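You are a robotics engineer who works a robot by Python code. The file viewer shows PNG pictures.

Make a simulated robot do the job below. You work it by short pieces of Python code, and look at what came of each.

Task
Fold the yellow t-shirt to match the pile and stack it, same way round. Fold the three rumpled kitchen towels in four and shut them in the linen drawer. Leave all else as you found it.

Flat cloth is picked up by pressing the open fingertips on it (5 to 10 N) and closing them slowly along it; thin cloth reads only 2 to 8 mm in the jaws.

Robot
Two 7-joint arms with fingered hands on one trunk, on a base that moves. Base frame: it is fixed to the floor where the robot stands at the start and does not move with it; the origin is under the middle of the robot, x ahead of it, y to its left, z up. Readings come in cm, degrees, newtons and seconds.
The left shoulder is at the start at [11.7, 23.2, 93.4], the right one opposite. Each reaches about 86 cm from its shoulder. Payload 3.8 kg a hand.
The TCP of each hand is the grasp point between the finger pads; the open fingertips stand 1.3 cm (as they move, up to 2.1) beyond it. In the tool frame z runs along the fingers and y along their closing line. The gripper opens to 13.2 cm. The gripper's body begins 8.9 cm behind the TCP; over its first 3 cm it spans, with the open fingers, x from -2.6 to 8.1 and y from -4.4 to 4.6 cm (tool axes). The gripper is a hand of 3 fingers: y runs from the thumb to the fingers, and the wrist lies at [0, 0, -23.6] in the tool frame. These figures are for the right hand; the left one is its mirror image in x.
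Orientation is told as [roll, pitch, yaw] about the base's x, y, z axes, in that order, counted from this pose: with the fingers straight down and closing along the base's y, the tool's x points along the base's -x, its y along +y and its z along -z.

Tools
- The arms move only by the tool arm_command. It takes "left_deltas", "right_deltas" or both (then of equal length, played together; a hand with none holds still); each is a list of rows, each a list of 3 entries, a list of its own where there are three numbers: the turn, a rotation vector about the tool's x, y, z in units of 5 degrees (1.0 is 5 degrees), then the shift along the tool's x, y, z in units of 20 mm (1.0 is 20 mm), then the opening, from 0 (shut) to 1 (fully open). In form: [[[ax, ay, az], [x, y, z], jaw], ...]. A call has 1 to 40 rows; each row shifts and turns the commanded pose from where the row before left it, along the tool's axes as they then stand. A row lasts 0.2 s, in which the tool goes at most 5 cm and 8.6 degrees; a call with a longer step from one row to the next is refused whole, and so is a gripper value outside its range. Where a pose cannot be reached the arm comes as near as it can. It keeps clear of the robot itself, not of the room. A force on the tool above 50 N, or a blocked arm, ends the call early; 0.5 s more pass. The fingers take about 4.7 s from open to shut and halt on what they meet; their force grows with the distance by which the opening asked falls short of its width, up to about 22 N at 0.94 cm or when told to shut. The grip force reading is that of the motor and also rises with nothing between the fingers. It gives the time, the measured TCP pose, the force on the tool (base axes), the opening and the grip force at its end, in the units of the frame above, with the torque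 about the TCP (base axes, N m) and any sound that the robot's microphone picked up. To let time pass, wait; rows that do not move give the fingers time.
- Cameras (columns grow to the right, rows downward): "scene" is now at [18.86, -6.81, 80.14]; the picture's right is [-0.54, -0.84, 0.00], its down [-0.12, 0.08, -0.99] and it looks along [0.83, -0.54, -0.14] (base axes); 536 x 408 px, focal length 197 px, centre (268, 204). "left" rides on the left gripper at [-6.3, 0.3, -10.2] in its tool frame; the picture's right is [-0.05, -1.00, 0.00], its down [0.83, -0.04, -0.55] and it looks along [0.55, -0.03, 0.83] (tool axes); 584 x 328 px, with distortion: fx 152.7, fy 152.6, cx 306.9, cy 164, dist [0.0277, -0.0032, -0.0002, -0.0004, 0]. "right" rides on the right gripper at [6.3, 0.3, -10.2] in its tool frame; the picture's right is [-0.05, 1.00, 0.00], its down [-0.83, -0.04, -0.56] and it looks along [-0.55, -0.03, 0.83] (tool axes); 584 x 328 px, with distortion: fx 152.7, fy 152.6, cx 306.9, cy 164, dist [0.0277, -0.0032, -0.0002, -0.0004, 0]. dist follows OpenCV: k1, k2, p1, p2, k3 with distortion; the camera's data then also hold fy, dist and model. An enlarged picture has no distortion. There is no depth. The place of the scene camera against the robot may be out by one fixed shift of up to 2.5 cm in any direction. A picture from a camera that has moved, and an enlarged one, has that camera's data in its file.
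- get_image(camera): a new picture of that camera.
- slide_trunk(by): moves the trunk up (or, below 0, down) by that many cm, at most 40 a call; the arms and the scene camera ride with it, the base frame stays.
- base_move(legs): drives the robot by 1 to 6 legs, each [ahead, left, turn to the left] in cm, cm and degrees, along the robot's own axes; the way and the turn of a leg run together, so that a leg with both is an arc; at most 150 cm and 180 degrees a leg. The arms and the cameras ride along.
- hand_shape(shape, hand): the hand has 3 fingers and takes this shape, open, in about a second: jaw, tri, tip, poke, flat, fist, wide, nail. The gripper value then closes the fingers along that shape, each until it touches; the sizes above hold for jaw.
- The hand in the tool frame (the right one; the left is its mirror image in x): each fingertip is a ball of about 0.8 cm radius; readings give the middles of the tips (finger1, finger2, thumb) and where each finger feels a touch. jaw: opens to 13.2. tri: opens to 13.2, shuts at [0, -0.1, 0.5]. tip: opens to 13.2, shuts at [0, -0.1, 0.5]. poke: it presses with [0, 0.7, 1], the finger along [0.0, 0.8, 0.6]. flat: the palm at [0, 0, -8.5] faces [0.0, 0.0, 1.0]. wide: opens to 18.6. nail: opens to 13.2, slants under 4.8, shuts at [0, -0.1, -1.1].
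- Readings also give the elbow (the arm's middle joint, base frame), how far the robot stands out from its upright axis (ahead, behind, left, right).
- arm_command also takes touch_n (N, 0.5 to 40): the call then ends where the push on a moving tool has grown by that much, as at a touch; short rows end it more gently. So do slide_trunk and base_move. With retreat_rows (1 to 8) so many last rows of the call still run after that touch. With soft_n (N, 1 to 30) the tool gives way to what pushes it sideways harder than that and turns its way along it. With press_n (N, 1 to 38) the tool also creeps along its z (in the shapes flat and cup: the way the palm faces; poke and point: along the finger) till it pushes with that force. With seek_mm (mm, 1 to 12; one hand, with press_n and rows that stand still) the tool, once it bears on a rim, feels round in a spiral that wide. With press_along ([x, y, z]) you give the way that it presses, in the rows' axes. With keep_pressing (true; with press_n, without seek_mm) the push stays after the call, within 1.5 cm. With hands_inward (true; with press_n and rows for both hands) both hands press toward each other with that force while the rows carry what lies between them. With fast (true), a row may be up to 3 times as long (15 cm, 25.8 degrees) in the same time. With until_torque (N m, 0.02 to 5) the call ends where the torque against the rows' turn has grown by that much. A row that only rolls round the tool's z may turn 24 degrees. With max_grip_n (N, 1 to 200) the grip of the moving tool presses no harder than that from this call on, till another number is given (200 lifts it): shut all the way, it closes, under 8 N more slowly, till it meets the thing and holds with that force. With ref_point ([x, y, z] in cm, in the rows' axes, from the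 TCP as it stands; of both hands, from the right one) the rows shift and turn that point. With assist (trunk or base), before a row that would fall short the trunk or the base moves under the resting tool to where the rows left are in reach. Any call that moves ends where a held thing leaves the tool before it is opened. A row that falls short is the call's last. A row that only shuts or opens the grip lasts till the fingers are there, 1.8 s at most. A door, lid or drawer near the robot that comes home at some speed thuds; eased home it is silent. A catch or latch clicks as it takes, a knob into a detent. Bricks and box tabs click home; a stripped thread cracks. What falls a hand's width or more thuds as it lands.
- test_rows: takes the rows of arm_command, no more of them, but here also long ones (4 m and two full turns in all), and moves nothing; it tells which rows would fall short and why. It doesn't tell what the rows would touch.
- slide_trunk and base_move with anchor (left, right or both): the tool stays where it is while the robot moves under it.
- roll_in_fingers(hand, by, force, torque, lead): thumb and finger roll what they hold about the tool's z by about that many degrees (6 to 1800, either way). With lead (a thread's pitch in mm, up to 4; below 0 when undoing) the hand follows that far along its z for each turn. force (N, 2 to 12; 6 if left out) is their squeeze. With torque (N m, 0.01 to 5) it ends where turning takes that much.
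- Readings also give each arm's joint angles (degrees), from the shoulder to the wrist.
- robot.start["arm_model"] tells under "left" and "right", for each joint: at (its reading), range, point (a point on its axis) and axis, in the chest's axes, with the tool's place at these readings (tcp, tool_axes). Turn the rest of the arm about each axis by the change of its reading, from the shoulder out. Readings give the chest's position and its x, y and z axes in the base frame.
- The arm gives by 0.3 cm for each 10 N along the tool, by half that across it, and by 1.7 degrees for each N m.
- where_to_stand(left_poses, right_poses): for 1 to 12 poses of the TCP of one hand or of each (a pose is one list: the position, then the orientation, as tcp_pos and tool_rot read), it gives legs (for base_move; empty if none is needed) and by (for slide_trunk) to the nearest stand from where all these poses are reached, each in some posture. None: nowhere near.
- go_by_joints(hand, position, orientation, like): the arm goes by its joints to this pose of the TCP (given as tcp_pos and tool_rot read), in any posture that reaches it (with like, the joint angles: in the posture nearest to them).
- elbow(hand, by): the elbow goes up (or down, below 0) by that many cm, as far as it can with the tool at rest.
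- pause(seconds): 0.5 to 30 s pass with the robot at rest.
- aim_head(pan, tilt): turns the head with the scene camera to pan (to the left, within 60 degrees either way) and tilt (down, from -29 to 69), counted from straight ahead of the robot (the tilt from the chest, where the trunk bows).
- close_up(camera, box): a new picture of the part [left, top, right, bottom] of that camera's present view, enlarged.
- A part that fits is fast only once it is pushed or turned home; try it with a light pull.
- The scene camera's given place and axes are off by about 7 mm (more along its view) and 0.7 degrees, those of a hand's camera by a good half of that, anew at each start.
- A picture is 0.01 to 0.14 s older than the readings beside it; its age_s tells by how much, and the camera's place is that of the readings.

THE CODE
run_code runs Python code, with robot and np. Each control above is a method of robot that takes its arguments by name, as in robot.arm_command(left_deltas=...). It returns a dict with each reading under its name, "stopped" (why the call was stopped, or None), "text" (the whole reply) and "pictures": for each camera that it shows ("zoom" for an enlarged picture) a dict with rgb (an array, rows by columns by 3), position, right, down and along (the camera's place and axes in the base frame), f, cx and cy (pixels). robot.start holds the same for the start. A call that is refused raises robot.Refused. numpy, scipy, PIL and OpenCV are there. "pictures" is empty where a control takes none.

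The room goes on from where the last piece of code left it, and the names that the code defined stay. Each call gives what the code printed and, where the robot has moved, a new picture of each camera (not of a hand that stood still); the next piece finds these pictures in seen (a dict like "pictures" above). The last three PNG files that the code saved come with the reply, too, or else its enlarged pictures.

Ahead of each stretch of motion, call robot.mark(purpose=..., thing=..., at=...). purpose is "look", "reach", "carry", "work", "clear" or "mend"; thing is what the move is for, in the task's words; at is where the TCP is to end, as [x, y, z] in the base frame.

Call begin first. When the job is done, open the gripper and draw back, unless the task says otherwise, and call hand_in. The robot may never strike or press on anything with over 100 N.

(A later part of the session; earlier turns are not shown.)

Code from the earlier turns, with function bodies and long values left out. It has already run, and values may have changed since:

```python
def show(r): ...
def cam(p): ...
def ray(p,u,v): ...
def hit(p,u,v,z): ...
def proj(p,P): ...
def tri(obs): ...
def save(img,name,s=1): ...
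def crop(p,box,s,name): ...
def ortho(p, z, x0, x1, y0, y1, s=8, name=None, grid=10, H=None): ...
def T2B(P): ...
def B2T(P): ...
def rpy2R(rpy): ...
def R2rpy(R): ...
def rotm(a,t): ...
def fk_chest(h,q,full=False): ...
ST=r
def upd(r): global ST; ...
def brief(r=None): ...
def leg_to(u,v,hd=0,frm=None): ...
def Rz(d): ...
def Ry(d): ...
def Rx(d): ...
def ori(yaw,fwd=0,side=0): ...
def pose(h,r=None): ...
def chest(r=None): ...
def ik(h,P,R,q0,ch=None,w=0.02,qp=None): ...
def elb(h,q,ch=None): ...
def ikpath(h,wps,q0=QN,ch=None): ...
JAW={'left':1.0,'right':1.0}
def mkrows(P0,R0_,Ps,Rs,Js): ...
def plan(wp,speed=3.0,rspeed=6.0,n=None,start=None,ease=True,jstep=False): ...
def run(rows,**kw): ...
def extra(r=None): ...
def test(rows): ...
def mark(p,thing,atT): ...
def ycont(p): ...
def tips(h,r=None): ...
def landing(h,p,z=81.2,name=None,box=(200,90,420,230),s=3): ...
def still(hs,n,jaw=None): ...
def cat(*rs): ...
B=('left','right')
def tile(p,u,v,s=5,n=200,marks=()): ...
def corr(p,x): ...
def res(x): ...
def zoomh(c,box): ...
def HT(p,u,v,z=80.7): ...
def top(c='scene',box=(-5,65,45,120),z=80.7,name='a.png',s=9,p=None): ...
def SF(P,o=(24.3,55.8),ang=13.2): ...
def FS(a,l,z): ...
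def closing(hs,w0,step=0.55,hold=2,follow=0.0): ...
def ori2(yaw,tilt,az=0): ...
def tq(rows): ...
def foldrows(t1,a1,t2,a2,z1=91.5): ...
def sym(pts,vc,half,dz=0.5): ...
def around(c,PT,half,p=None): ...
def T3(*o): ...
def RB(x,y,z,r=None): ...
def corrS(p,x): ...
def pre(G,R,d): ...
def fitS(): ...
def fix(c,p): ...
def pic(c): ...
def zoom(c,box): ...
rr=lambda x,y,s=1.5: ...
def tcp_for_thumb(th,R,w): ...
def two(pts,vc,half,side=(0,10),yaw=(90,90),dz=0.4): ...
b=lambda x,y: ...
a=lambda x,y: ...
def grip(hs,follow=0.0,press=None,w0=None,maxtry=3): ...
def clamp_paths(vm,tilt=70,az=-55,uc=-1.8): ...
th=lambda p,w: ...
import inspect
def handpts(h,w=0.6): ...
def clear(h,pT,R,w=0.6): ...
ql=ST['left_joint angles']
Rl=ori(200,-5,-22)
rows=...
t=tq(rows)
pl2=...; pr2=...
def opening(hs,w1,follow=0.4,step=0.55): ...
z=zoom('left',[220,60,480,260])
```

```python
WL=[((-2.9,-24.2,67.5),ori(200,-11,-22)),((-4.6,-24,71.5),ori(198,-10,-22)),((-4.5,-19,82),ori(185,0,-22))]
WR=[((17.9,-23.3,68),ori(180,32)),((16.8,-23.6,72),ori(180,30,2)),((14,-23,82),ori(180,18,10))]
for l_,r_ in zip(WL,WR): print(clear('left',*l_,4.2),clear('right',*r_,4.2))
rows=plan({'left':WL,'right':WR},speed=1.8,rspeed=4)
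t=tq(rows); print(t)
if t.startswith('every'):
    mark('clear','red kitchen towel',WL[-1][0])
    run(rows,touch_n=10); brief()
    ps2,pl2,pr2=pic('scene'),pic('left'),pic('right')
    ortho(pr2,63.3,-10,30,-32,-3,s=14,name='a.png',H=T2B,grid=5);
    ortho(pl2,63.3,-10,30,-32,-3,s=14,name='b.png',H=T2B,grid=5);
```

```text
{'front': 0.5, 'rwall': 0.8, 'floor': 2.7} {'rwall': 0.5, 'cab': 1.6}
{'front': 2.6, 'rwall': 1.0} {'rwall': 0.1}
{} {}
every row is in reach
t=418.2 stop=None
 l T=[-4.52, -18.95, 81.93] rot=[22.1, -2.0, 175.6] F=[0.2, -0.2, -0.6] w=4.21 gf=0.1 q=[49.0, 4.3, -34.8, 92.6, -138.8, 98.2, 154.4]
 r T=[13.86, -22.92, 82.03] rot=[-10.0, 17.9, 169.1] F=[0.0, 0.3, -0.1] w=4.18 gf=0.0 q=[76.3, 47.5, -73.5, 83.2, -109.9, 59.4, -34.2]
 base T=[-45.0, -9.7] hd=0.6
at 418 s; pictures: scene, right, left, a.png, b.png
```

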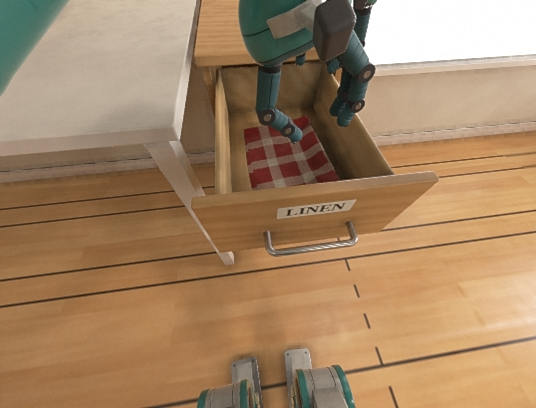

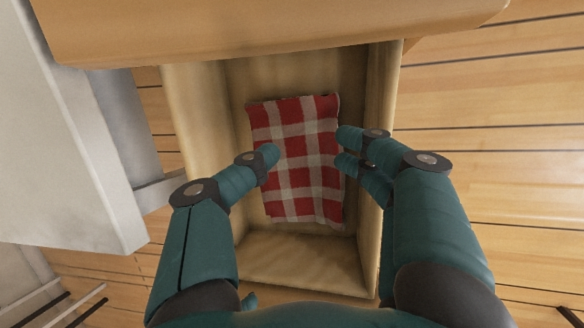

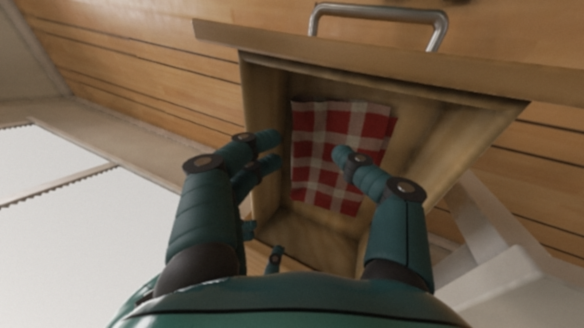

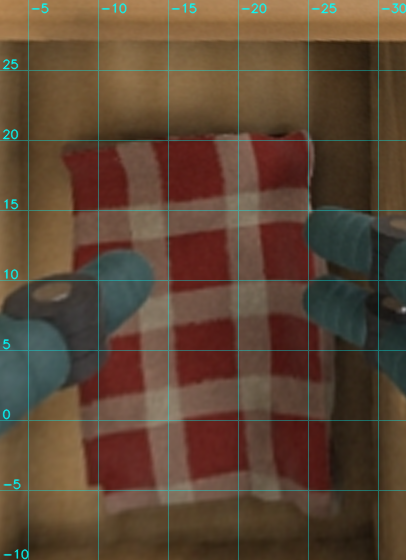

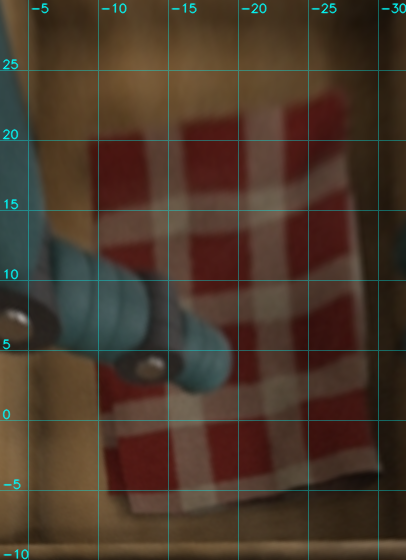

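```python
z=zoom('right',[215,75,385,245]); save(np.clip(z['rgb']*1.4,0,255).astype(np.uint8),'a.png',2)
z=zoom('left',[260,80,420,230]); save(np.clip(z['rgb']*1.5,0,255).astype(np.uint8),'b.png',2)
z=zoom('scene',[225,100,355,200]); save(np.clip(z['rgb']*1.3,0,255).astype(np.uint8),'c.png',2)
```

```text
at 418 s; pictures: a.png, b.png, c.png
```

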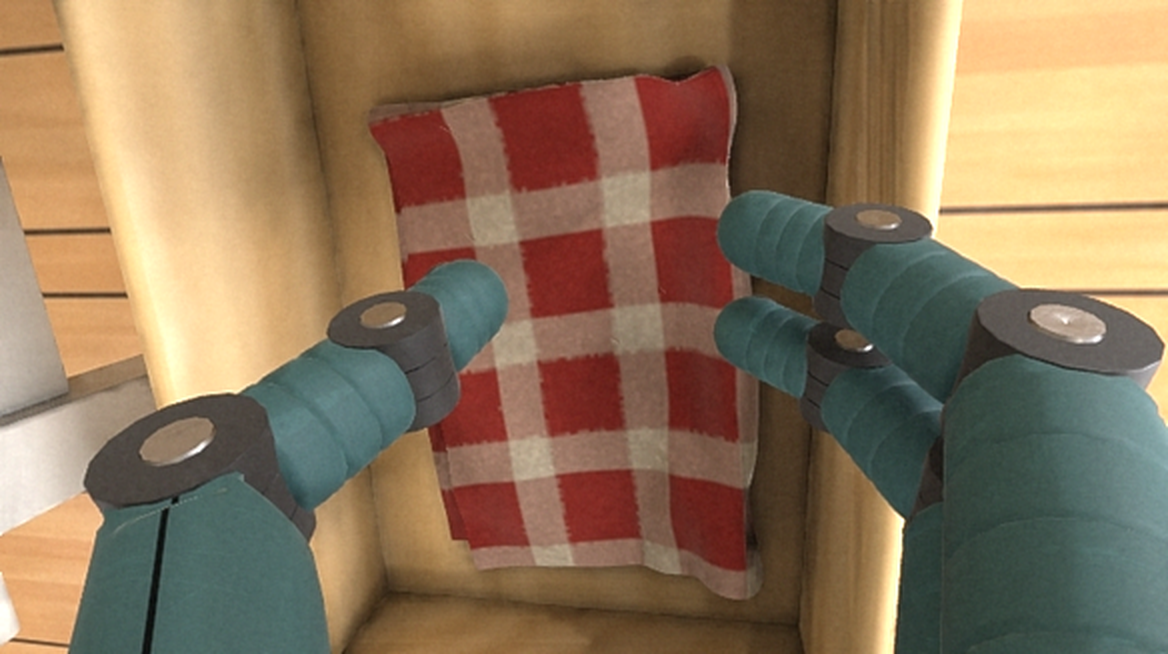

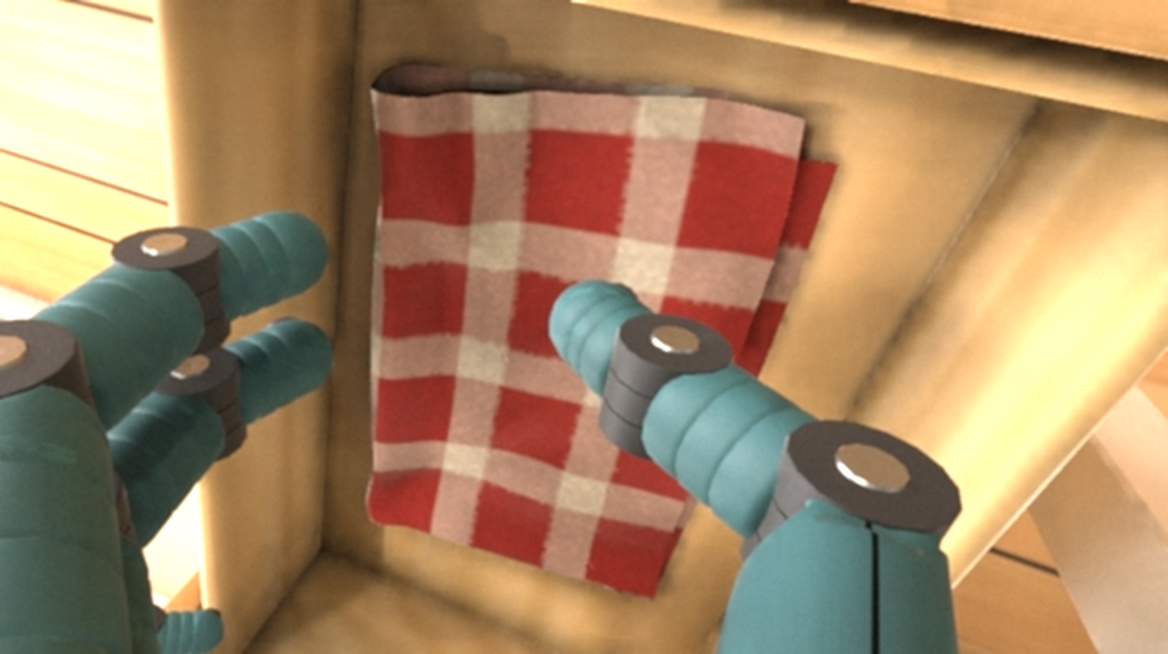

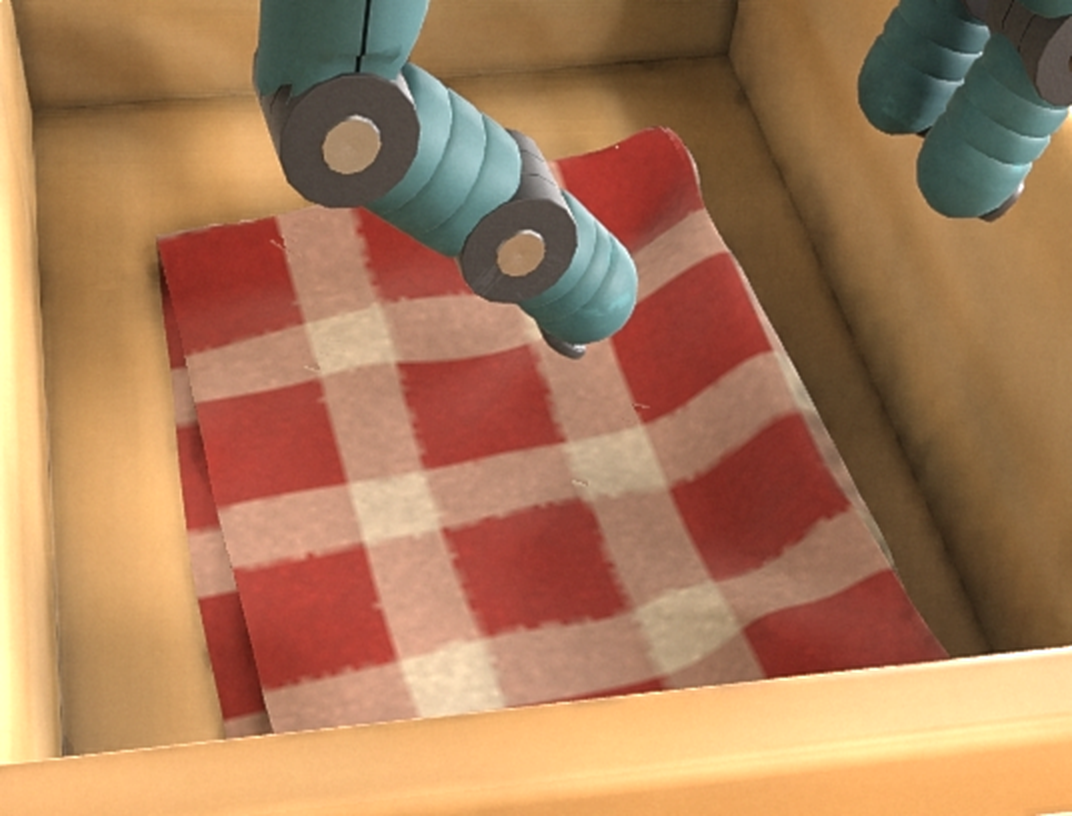

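```python
WL=[(RB(41,2,92),ori(140,5,-18),4.6),(RB(40,19,102),ori(70,8,-8),4.6)]
WR=[(RB(52,-16,92),ori(180,14,8),4.6),(RB(40,-19,102),ori(165,8,8),4.6)]
rows=plan({'left':WL,'right':WR},speed=3.5,rspeed=8)
t=tq(rows); print(t)
if t.startswith('every'):
    mark('clear','red kitchen towel',WL[-1][0])
    run(rows); brief()
    mark('reach','blue kitchen towel',(10,140,102))
    upd(robot.aim_head(pan=0,tilt=42))
    upd(robot.base_move(legs=[leg_to(-28,122)])); brief()
    ps,pl,pr=pic('scene'),pic('left'),pic('right')
    save(ps['rgb'],'a.png',2)
    ortho(ps,81,-5,70,90,170,s=12,name='b.png',H=T2B,grid=5);
```

```text
every row is in reach
t=422.0 stop=None
 l T=[-5.24, 9.6, 102.14] rot=[-10.2, 4.3, 60.3] F=[0.2, -0.3, -0.3] w=4.57 gf=0.1 q=[70.0, 65.8, -36.2, 124.7, -89.6, 99.6, 50.7]
 r T=[-4.78, -28.37, 101.94] rot=[-10.0, 5.5, 155.6] F=[-0.1, 0.2, 0.4] w=4.54 gf=0.0 q=[86.7, 77.6, -60.2, 125.1, -82.9, 82.3, -6.6]
 base T=[-45.0, -9.7] hd=0.6
t=435.1 stop=None
 l T=[12.85, 141.69, 102.16] rot=[-10.2, 4.2, 59.5] F=[0.1, -0.2, -0.5] w=4.57 gf=0.1 q=[70.1, 65.9, -36.2, 124.7, -89.6, 99.7, 50.8]
 r T=[12.74, 103.69, 101.91] rot=[-9.9, 5.5, 154.7] F=[-0.1, 0.3, 0.2] w=4.54 gf=0.1 q=[86.7, 77.6, -60.3, 125.0, -82.9, 82.3, -6.7]
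 base T=[-27.4, 123.4] hd=-0.7
at 435 s; pictures: scene, right, left, a.png, b.png
```

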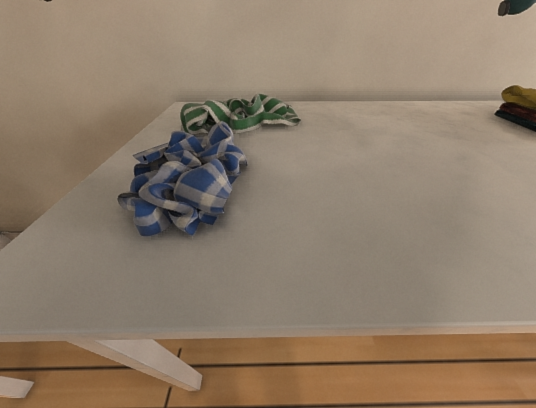

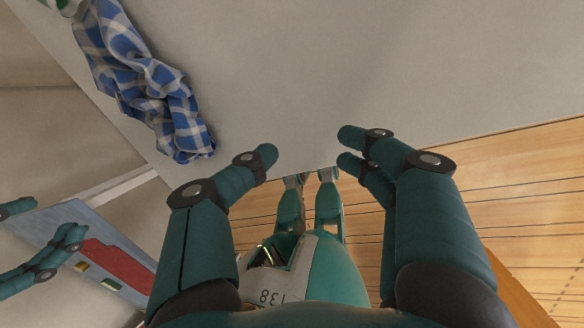

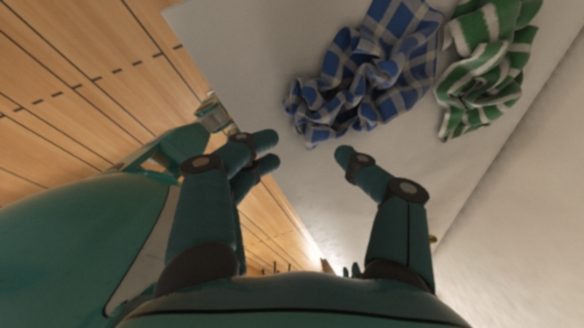

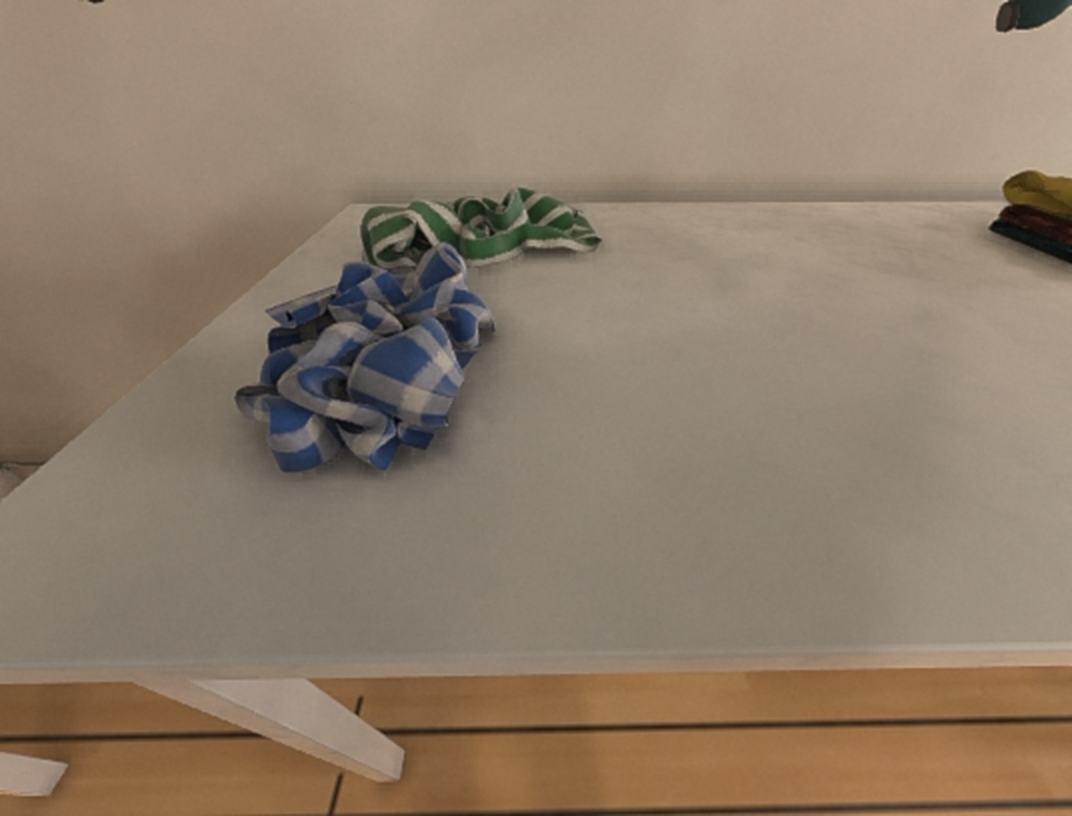

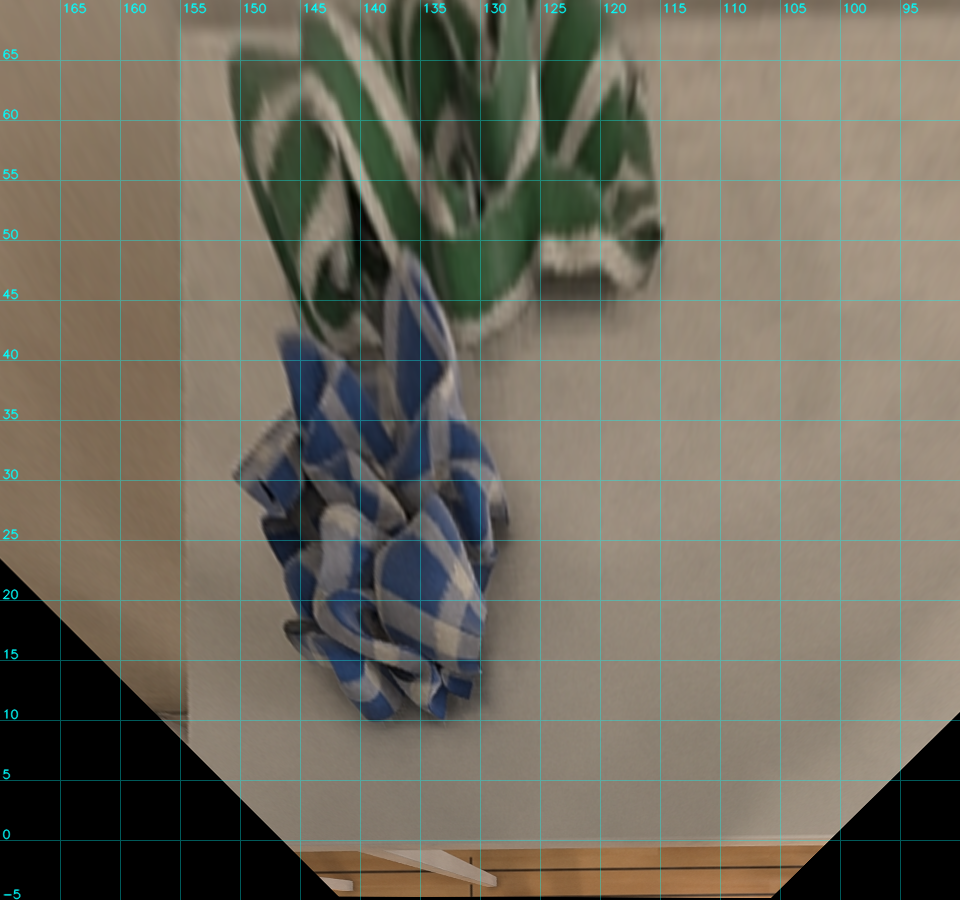

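```python
zs=zoom('scene',[105,110,275,245]); save(np.clip(zs['rgb']*1.4,0,255).astype(np.uint8),'a.png',2)
zl=zoom('left',[265,0,465,160]); save(np.clip(zl['rgb']*1.4,0,255).astype(np.uint8),'b.png',2)
zr=zoom('right',[50,0,250,180]); save(np.clip(zr['rgb']*1.4,0,255).astype(np.uint8),'c.png',2)
```

```text
at 435 s; pictures: a.png, b.png, c.png
```

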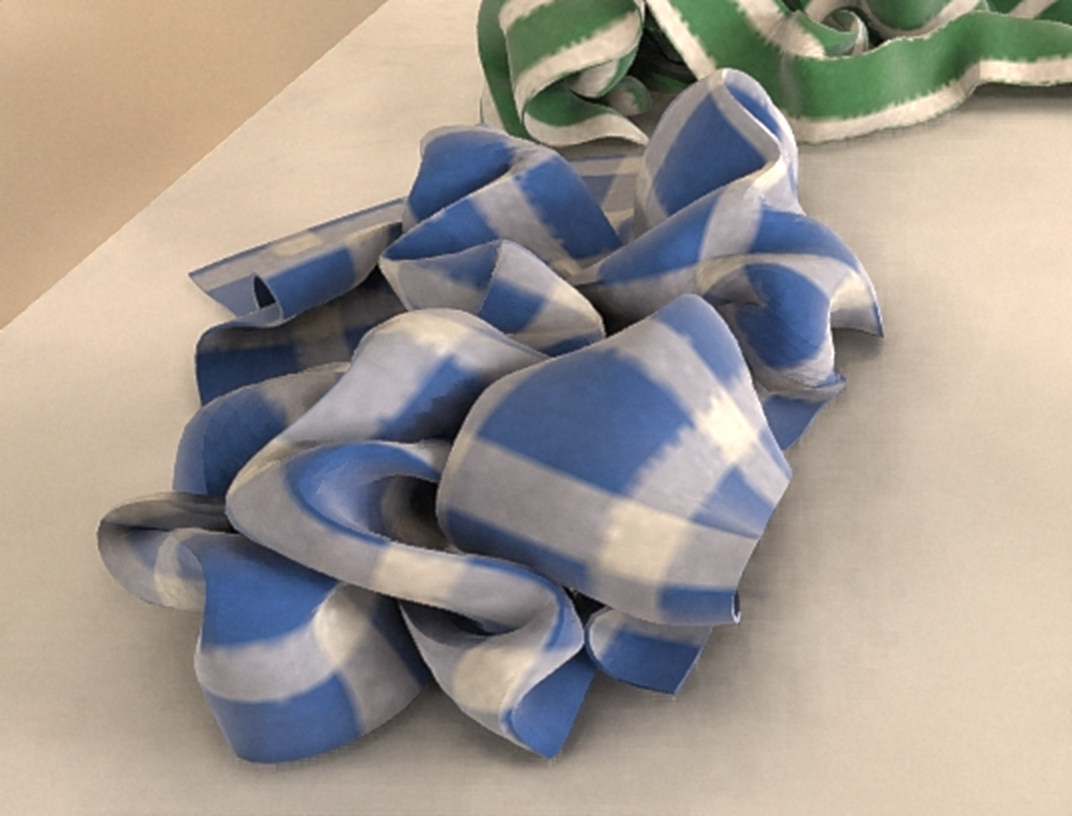

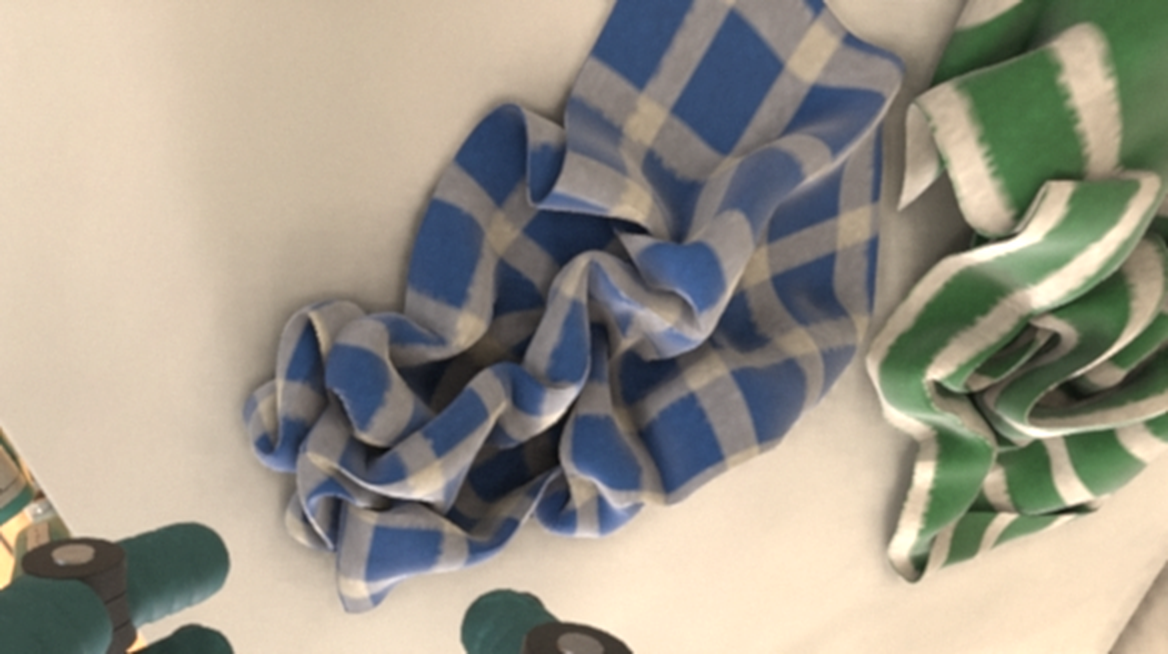

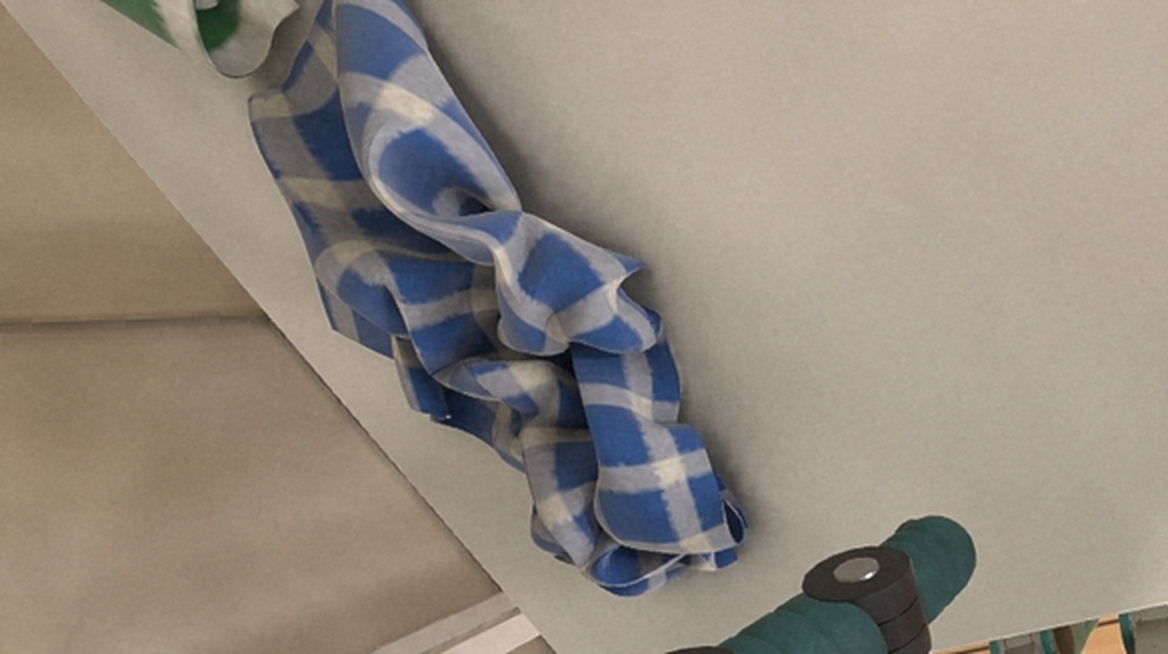

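```python
print('A',T3((zs,190/2,273/2),(zr,333/2,328/2)))
print('B',T3((zs,883/2,335/2),(zr,643/2,265/2)),T3((zs,883/2,335/2),(zl,668/2,503/2)),T3((zs,883/2,335/2),(zr,643/2,265/2),(zl,668/2,503/2)))
print('far corner r',HT(zr,250/2,98/2,81),HT(zr,250/2,98/2,84))
print('l raised',HT(zl,900/2,70/2,81),HT(zl,900/2,70/2,84))
ortho(pl,81,5,50,120,158,s=22,name='a.png',H=T2B,grid=5);
ortho(pr,81,5,50,120,158,s=22,name='b.png',H=T2B,grid=5);
z=zoom('scene',[125,115,205,175]); save(np.clip(z['rgb']*1.4,0,255).astype(np.uint8),'c.png',2)
```

```text
A (array([ 30.6, 150.9,  80.9]), [0.21, 0.21])
B (array([ 26.3, 127.5,  81.1]), [0.11, 0.11]) (array([ 31.2, 127.2,  79.4]), [1.4, 1.4]) (array([ 28.3, 127.8,  81. ]), [1.12, 1.84, 2.7])
far corner r [ 39.99 144.6   81.  ] [ 37.66 140.22  84.  ]
l raised [ 40.39 143.3   81.  ] [ 37.78 143.89  84.  ]
at 435 s; pictures: a.png, b.png, c.png
```

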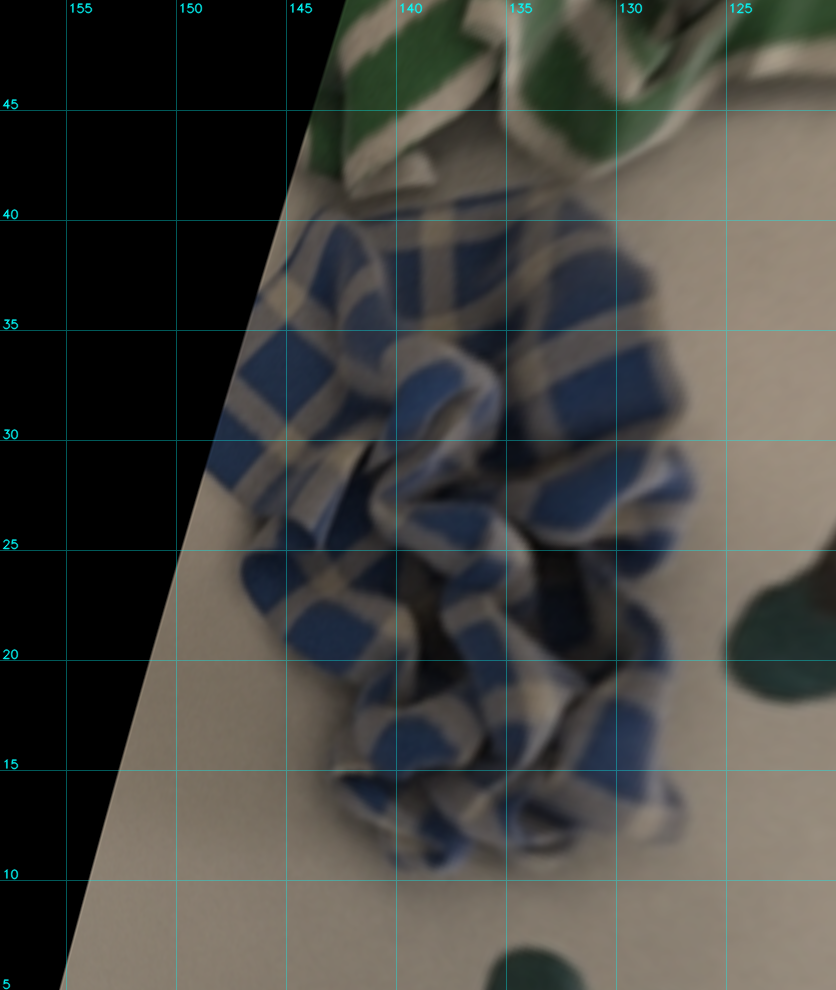

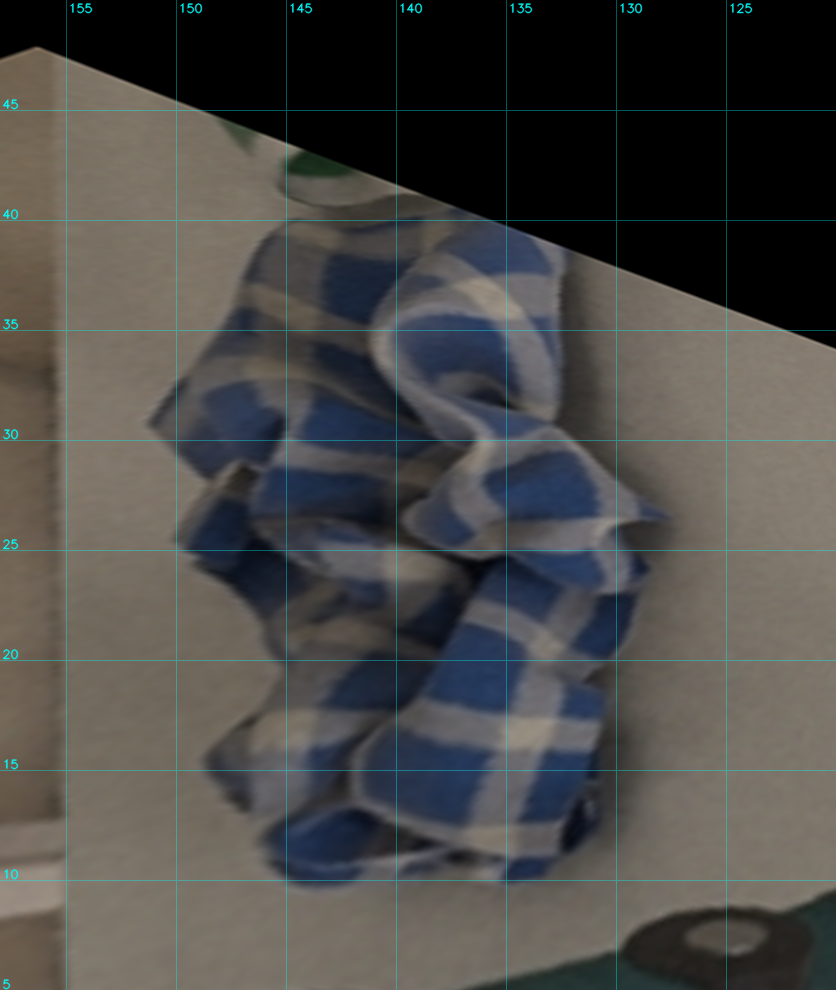

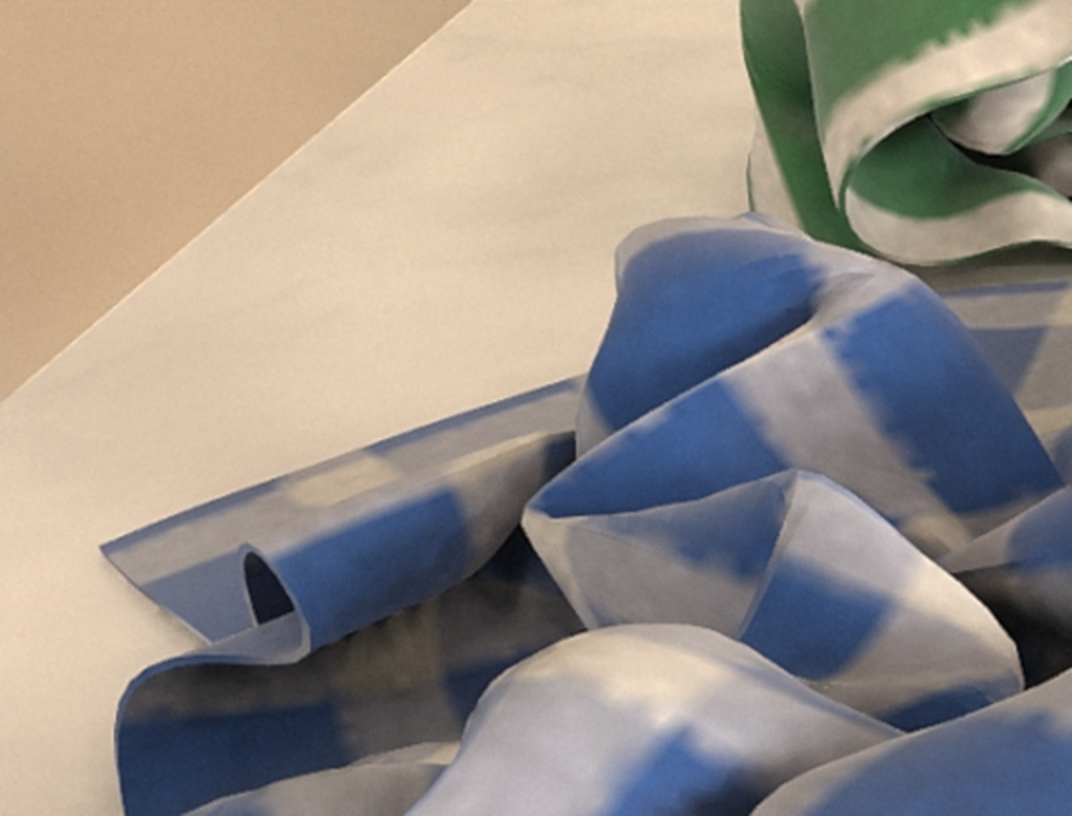

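```python
z1=zoom('scene',[190,115,270,175]); save(np.clip(z1['rgb']*1.5,0,255).astype(np.uint8),'a.png',2)
z2=zoom('right',[80,0,190,110]); save(np.clip(z2['rgb']*1.5,0,255).astype(np.uint8),'b.png',2)
z3=zoom('left',[340,30,440,145]); save(np.clip(z3['rgb']*1.6,0,255).astype(np.uint8),'c.png',2)
```

```text
at 435 s; pictures: a.png, b.png, c.png
```

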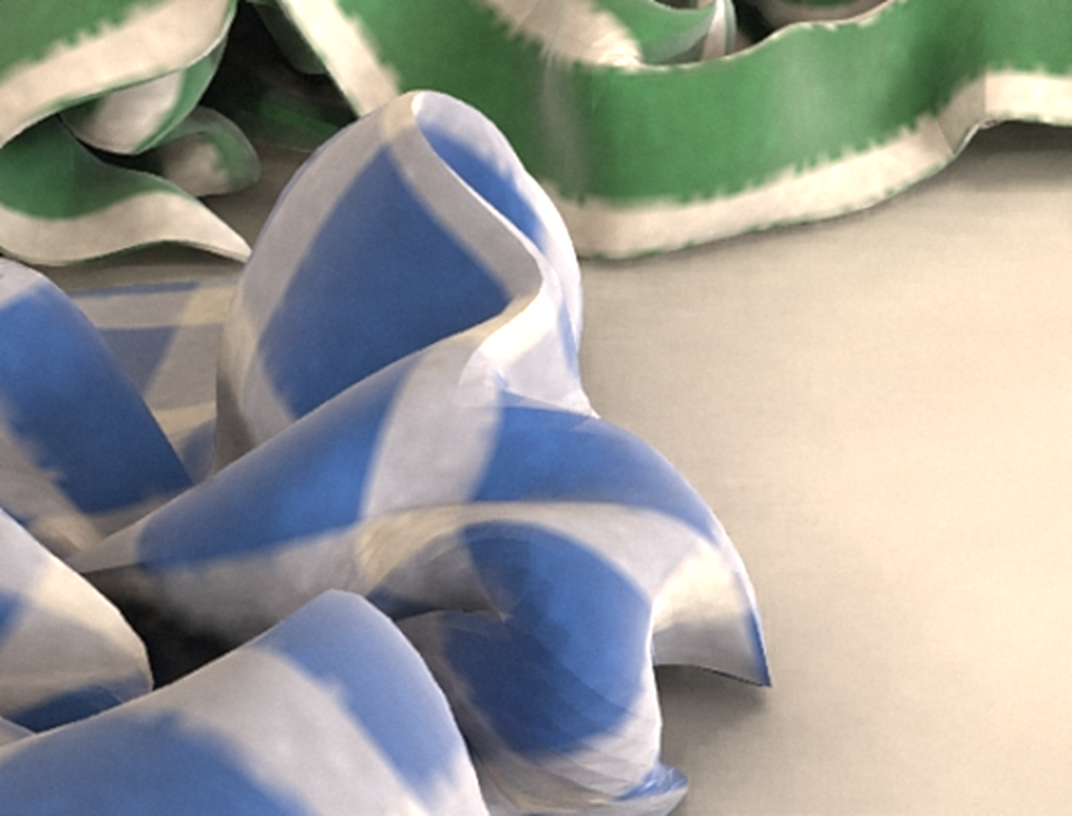

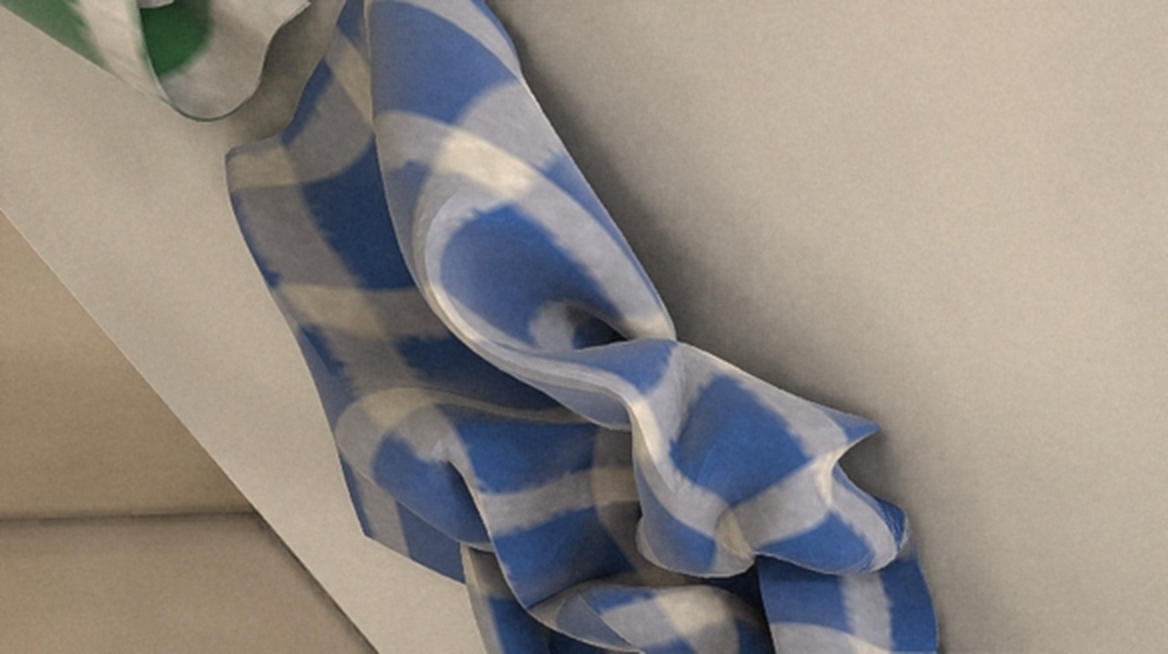

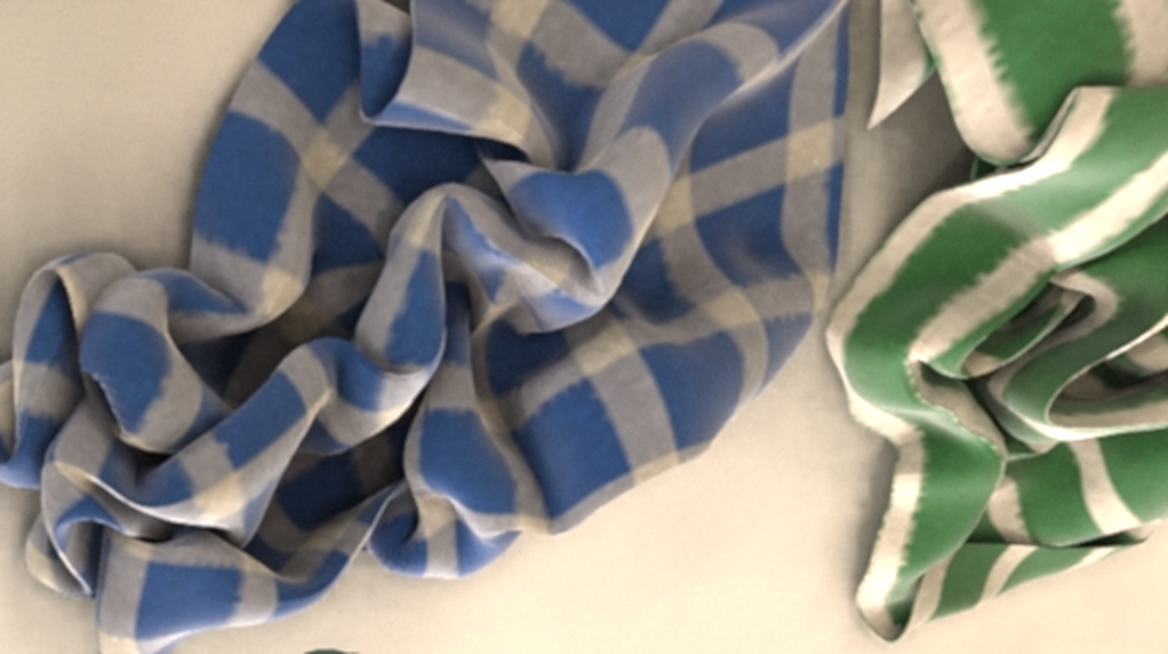

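```python
rows=plan({'left':[((26,147,96),ori(85,9,-3),4.6),((30.6,148.4,88.5),ori(90,8,0),4.6)]},speed=3.5,rspeed=8)
t=tq(rows); print(t)
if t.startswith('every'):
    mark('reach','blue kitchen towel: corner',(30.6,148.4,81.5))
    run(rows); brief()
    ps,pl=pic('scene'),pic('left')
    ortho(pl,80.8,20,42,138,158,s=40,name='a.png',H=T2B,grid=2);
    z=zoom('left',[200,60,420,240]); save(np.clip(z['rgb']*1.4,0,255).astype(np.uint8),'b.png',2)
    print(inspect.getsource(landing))
```

```text
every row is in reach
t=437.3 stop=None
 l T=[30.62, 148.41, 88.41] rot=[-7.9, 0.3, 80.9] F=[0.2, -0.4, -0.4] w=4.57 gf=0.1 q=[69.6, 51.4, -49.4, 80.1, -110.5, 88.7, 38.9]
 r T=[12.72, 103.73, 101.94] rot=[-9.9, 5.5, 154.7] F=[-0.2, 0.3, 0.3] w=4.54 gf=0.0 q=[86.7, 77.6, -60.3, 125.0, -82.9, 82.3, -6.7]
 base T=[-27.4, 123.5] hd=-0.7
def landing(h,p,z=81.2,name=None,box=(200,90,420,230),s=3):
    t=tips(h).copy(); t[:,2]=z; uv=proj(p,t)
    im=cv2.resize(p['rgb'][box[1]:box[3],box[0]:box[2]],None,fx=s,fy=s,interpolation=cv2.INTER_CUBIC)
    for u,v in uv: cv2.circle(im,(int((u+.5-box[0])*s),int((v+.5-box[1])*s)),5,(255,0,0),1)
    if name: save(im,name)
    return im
at 437 s; pictures: scene, left, a.png, b.png
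```

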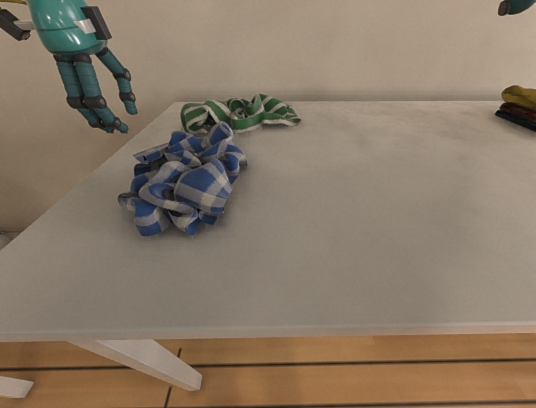

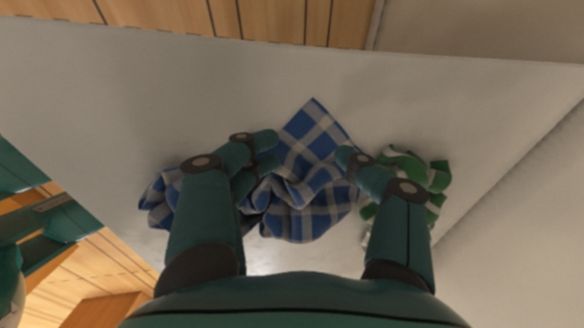

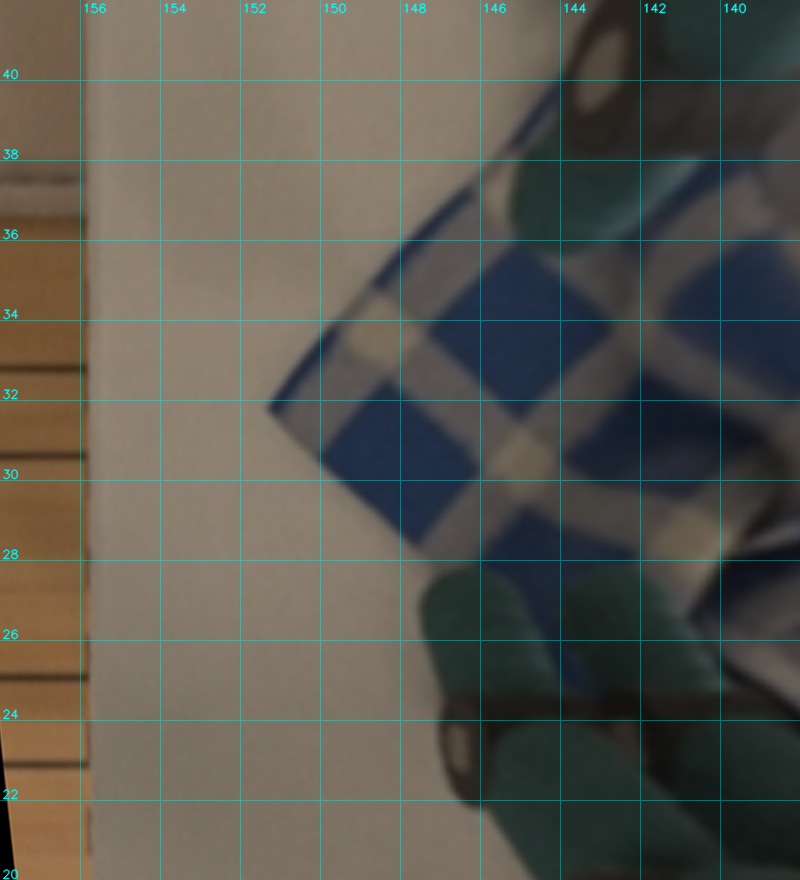

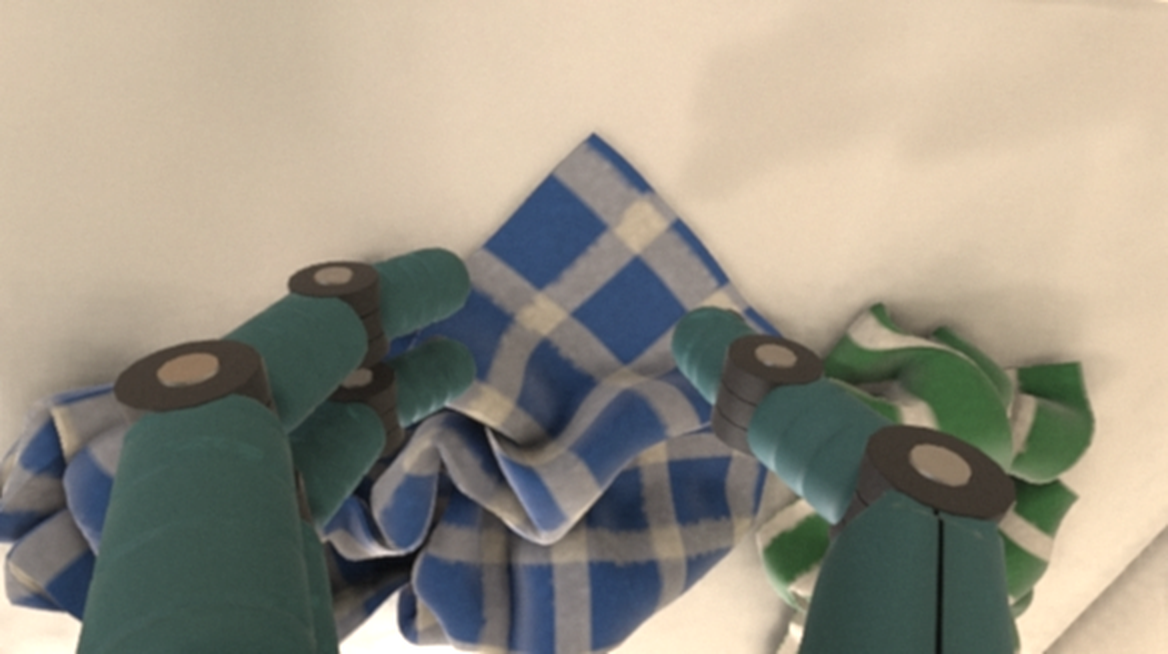

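```python
L=('left',)
rows=plan({'left':[((31.7,147.8,82.1),ori(90,5,0),4.6)]},speed=1.6)
t=tq(rows); print(t)
mark('reach','blue kitchen towel: corner',(31.7,147.8,81.4))
run(rows,touch_n=8); brief()
run(still(L,6),press_n=7); brief()
grip(L,press=7)
z=zoom('left',[200,60,420,240]); save(np.clip(z['rgb']*1.4,0,255).astype(np.uint8),'b.png',2)
z=zoom('scene',[100,105,200,185]); save(np.clip(z['rgb']*1.4,0,255).astype(np.uint8),'a.png',2)
```

```text
every row is in reach
t=440.3 stop=None
 l T=[31.7, 147.86, 82.11] rot=[-5.3, -0.3, 80.8] F=[0.2, -0.3, -0.5] w=4.57 gf=0.0 q=[68.5, 44.9, -52.8, 69.1, -112.7, 84.0, 34.5]
 r T=[12.72, 103.71, 101.91] rot=[-9.9, 5.5, 154.7] F=[-0.2, 0.4, 0.3] w=4.54 gf=0.0 q=[86.7, 77.6, -60.3, 125.0, -82.9, 82.3, -6.7]
 base T=[-27.4, 123.5] hd=-0.7
t=441.8 stop=None
 l T=[31.71, 147.81, 81.56] rot=[-4.8, 0.0, 80.6] F=[-0.8, 1.1, 6.7] w=4.64 gf=0.0 q=[68.4, 44.2, -53.0, 67.6, -112.5, 83.6, 33.4]
 r T=[12.68, 103.69, 101.86] rot=[-9.9, 5.4, 154.7] F=[-0.4, 0.3, -0.2] w=4.54 gf=0.1 q=[86.6, 77.5, -60.3, 124.9, -83.0, 82.3, -6.7]
 base T=[-27.4, 123.5] hd=-0.7
STOPPED stopped in row 7 (left hand): the held thing left the tool; the commanded pose is now the measured one
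t=445.1 stop=stopped in row 7 (left hand): the held thing left the tool; the commanded pose is now the measured one
 l T=[31.79, 147.76, 80.96] rot=[-5.2, -0.1, 80.7] F=[-0.5, -0.2, 1.5] w=0.61 gf=22.2 q=[68.1, 44.0, -53.2, 67.4, -113.1, 82.7, 33.6]
 r T=[12.71, 103.69, 101.91] rot=[-10.0, 5.5, 154.7] F=[-0.4, 0.1, -0.1] w=4.54 gf=0.0 q=[86.7, 77.6, -60.3, 125.0, -83.0, 82.3, -6.7]
 base T=[-27.4, 123.5] hd=-0.7
at 445 s; pictures: scene, left, b.png, a.png
```

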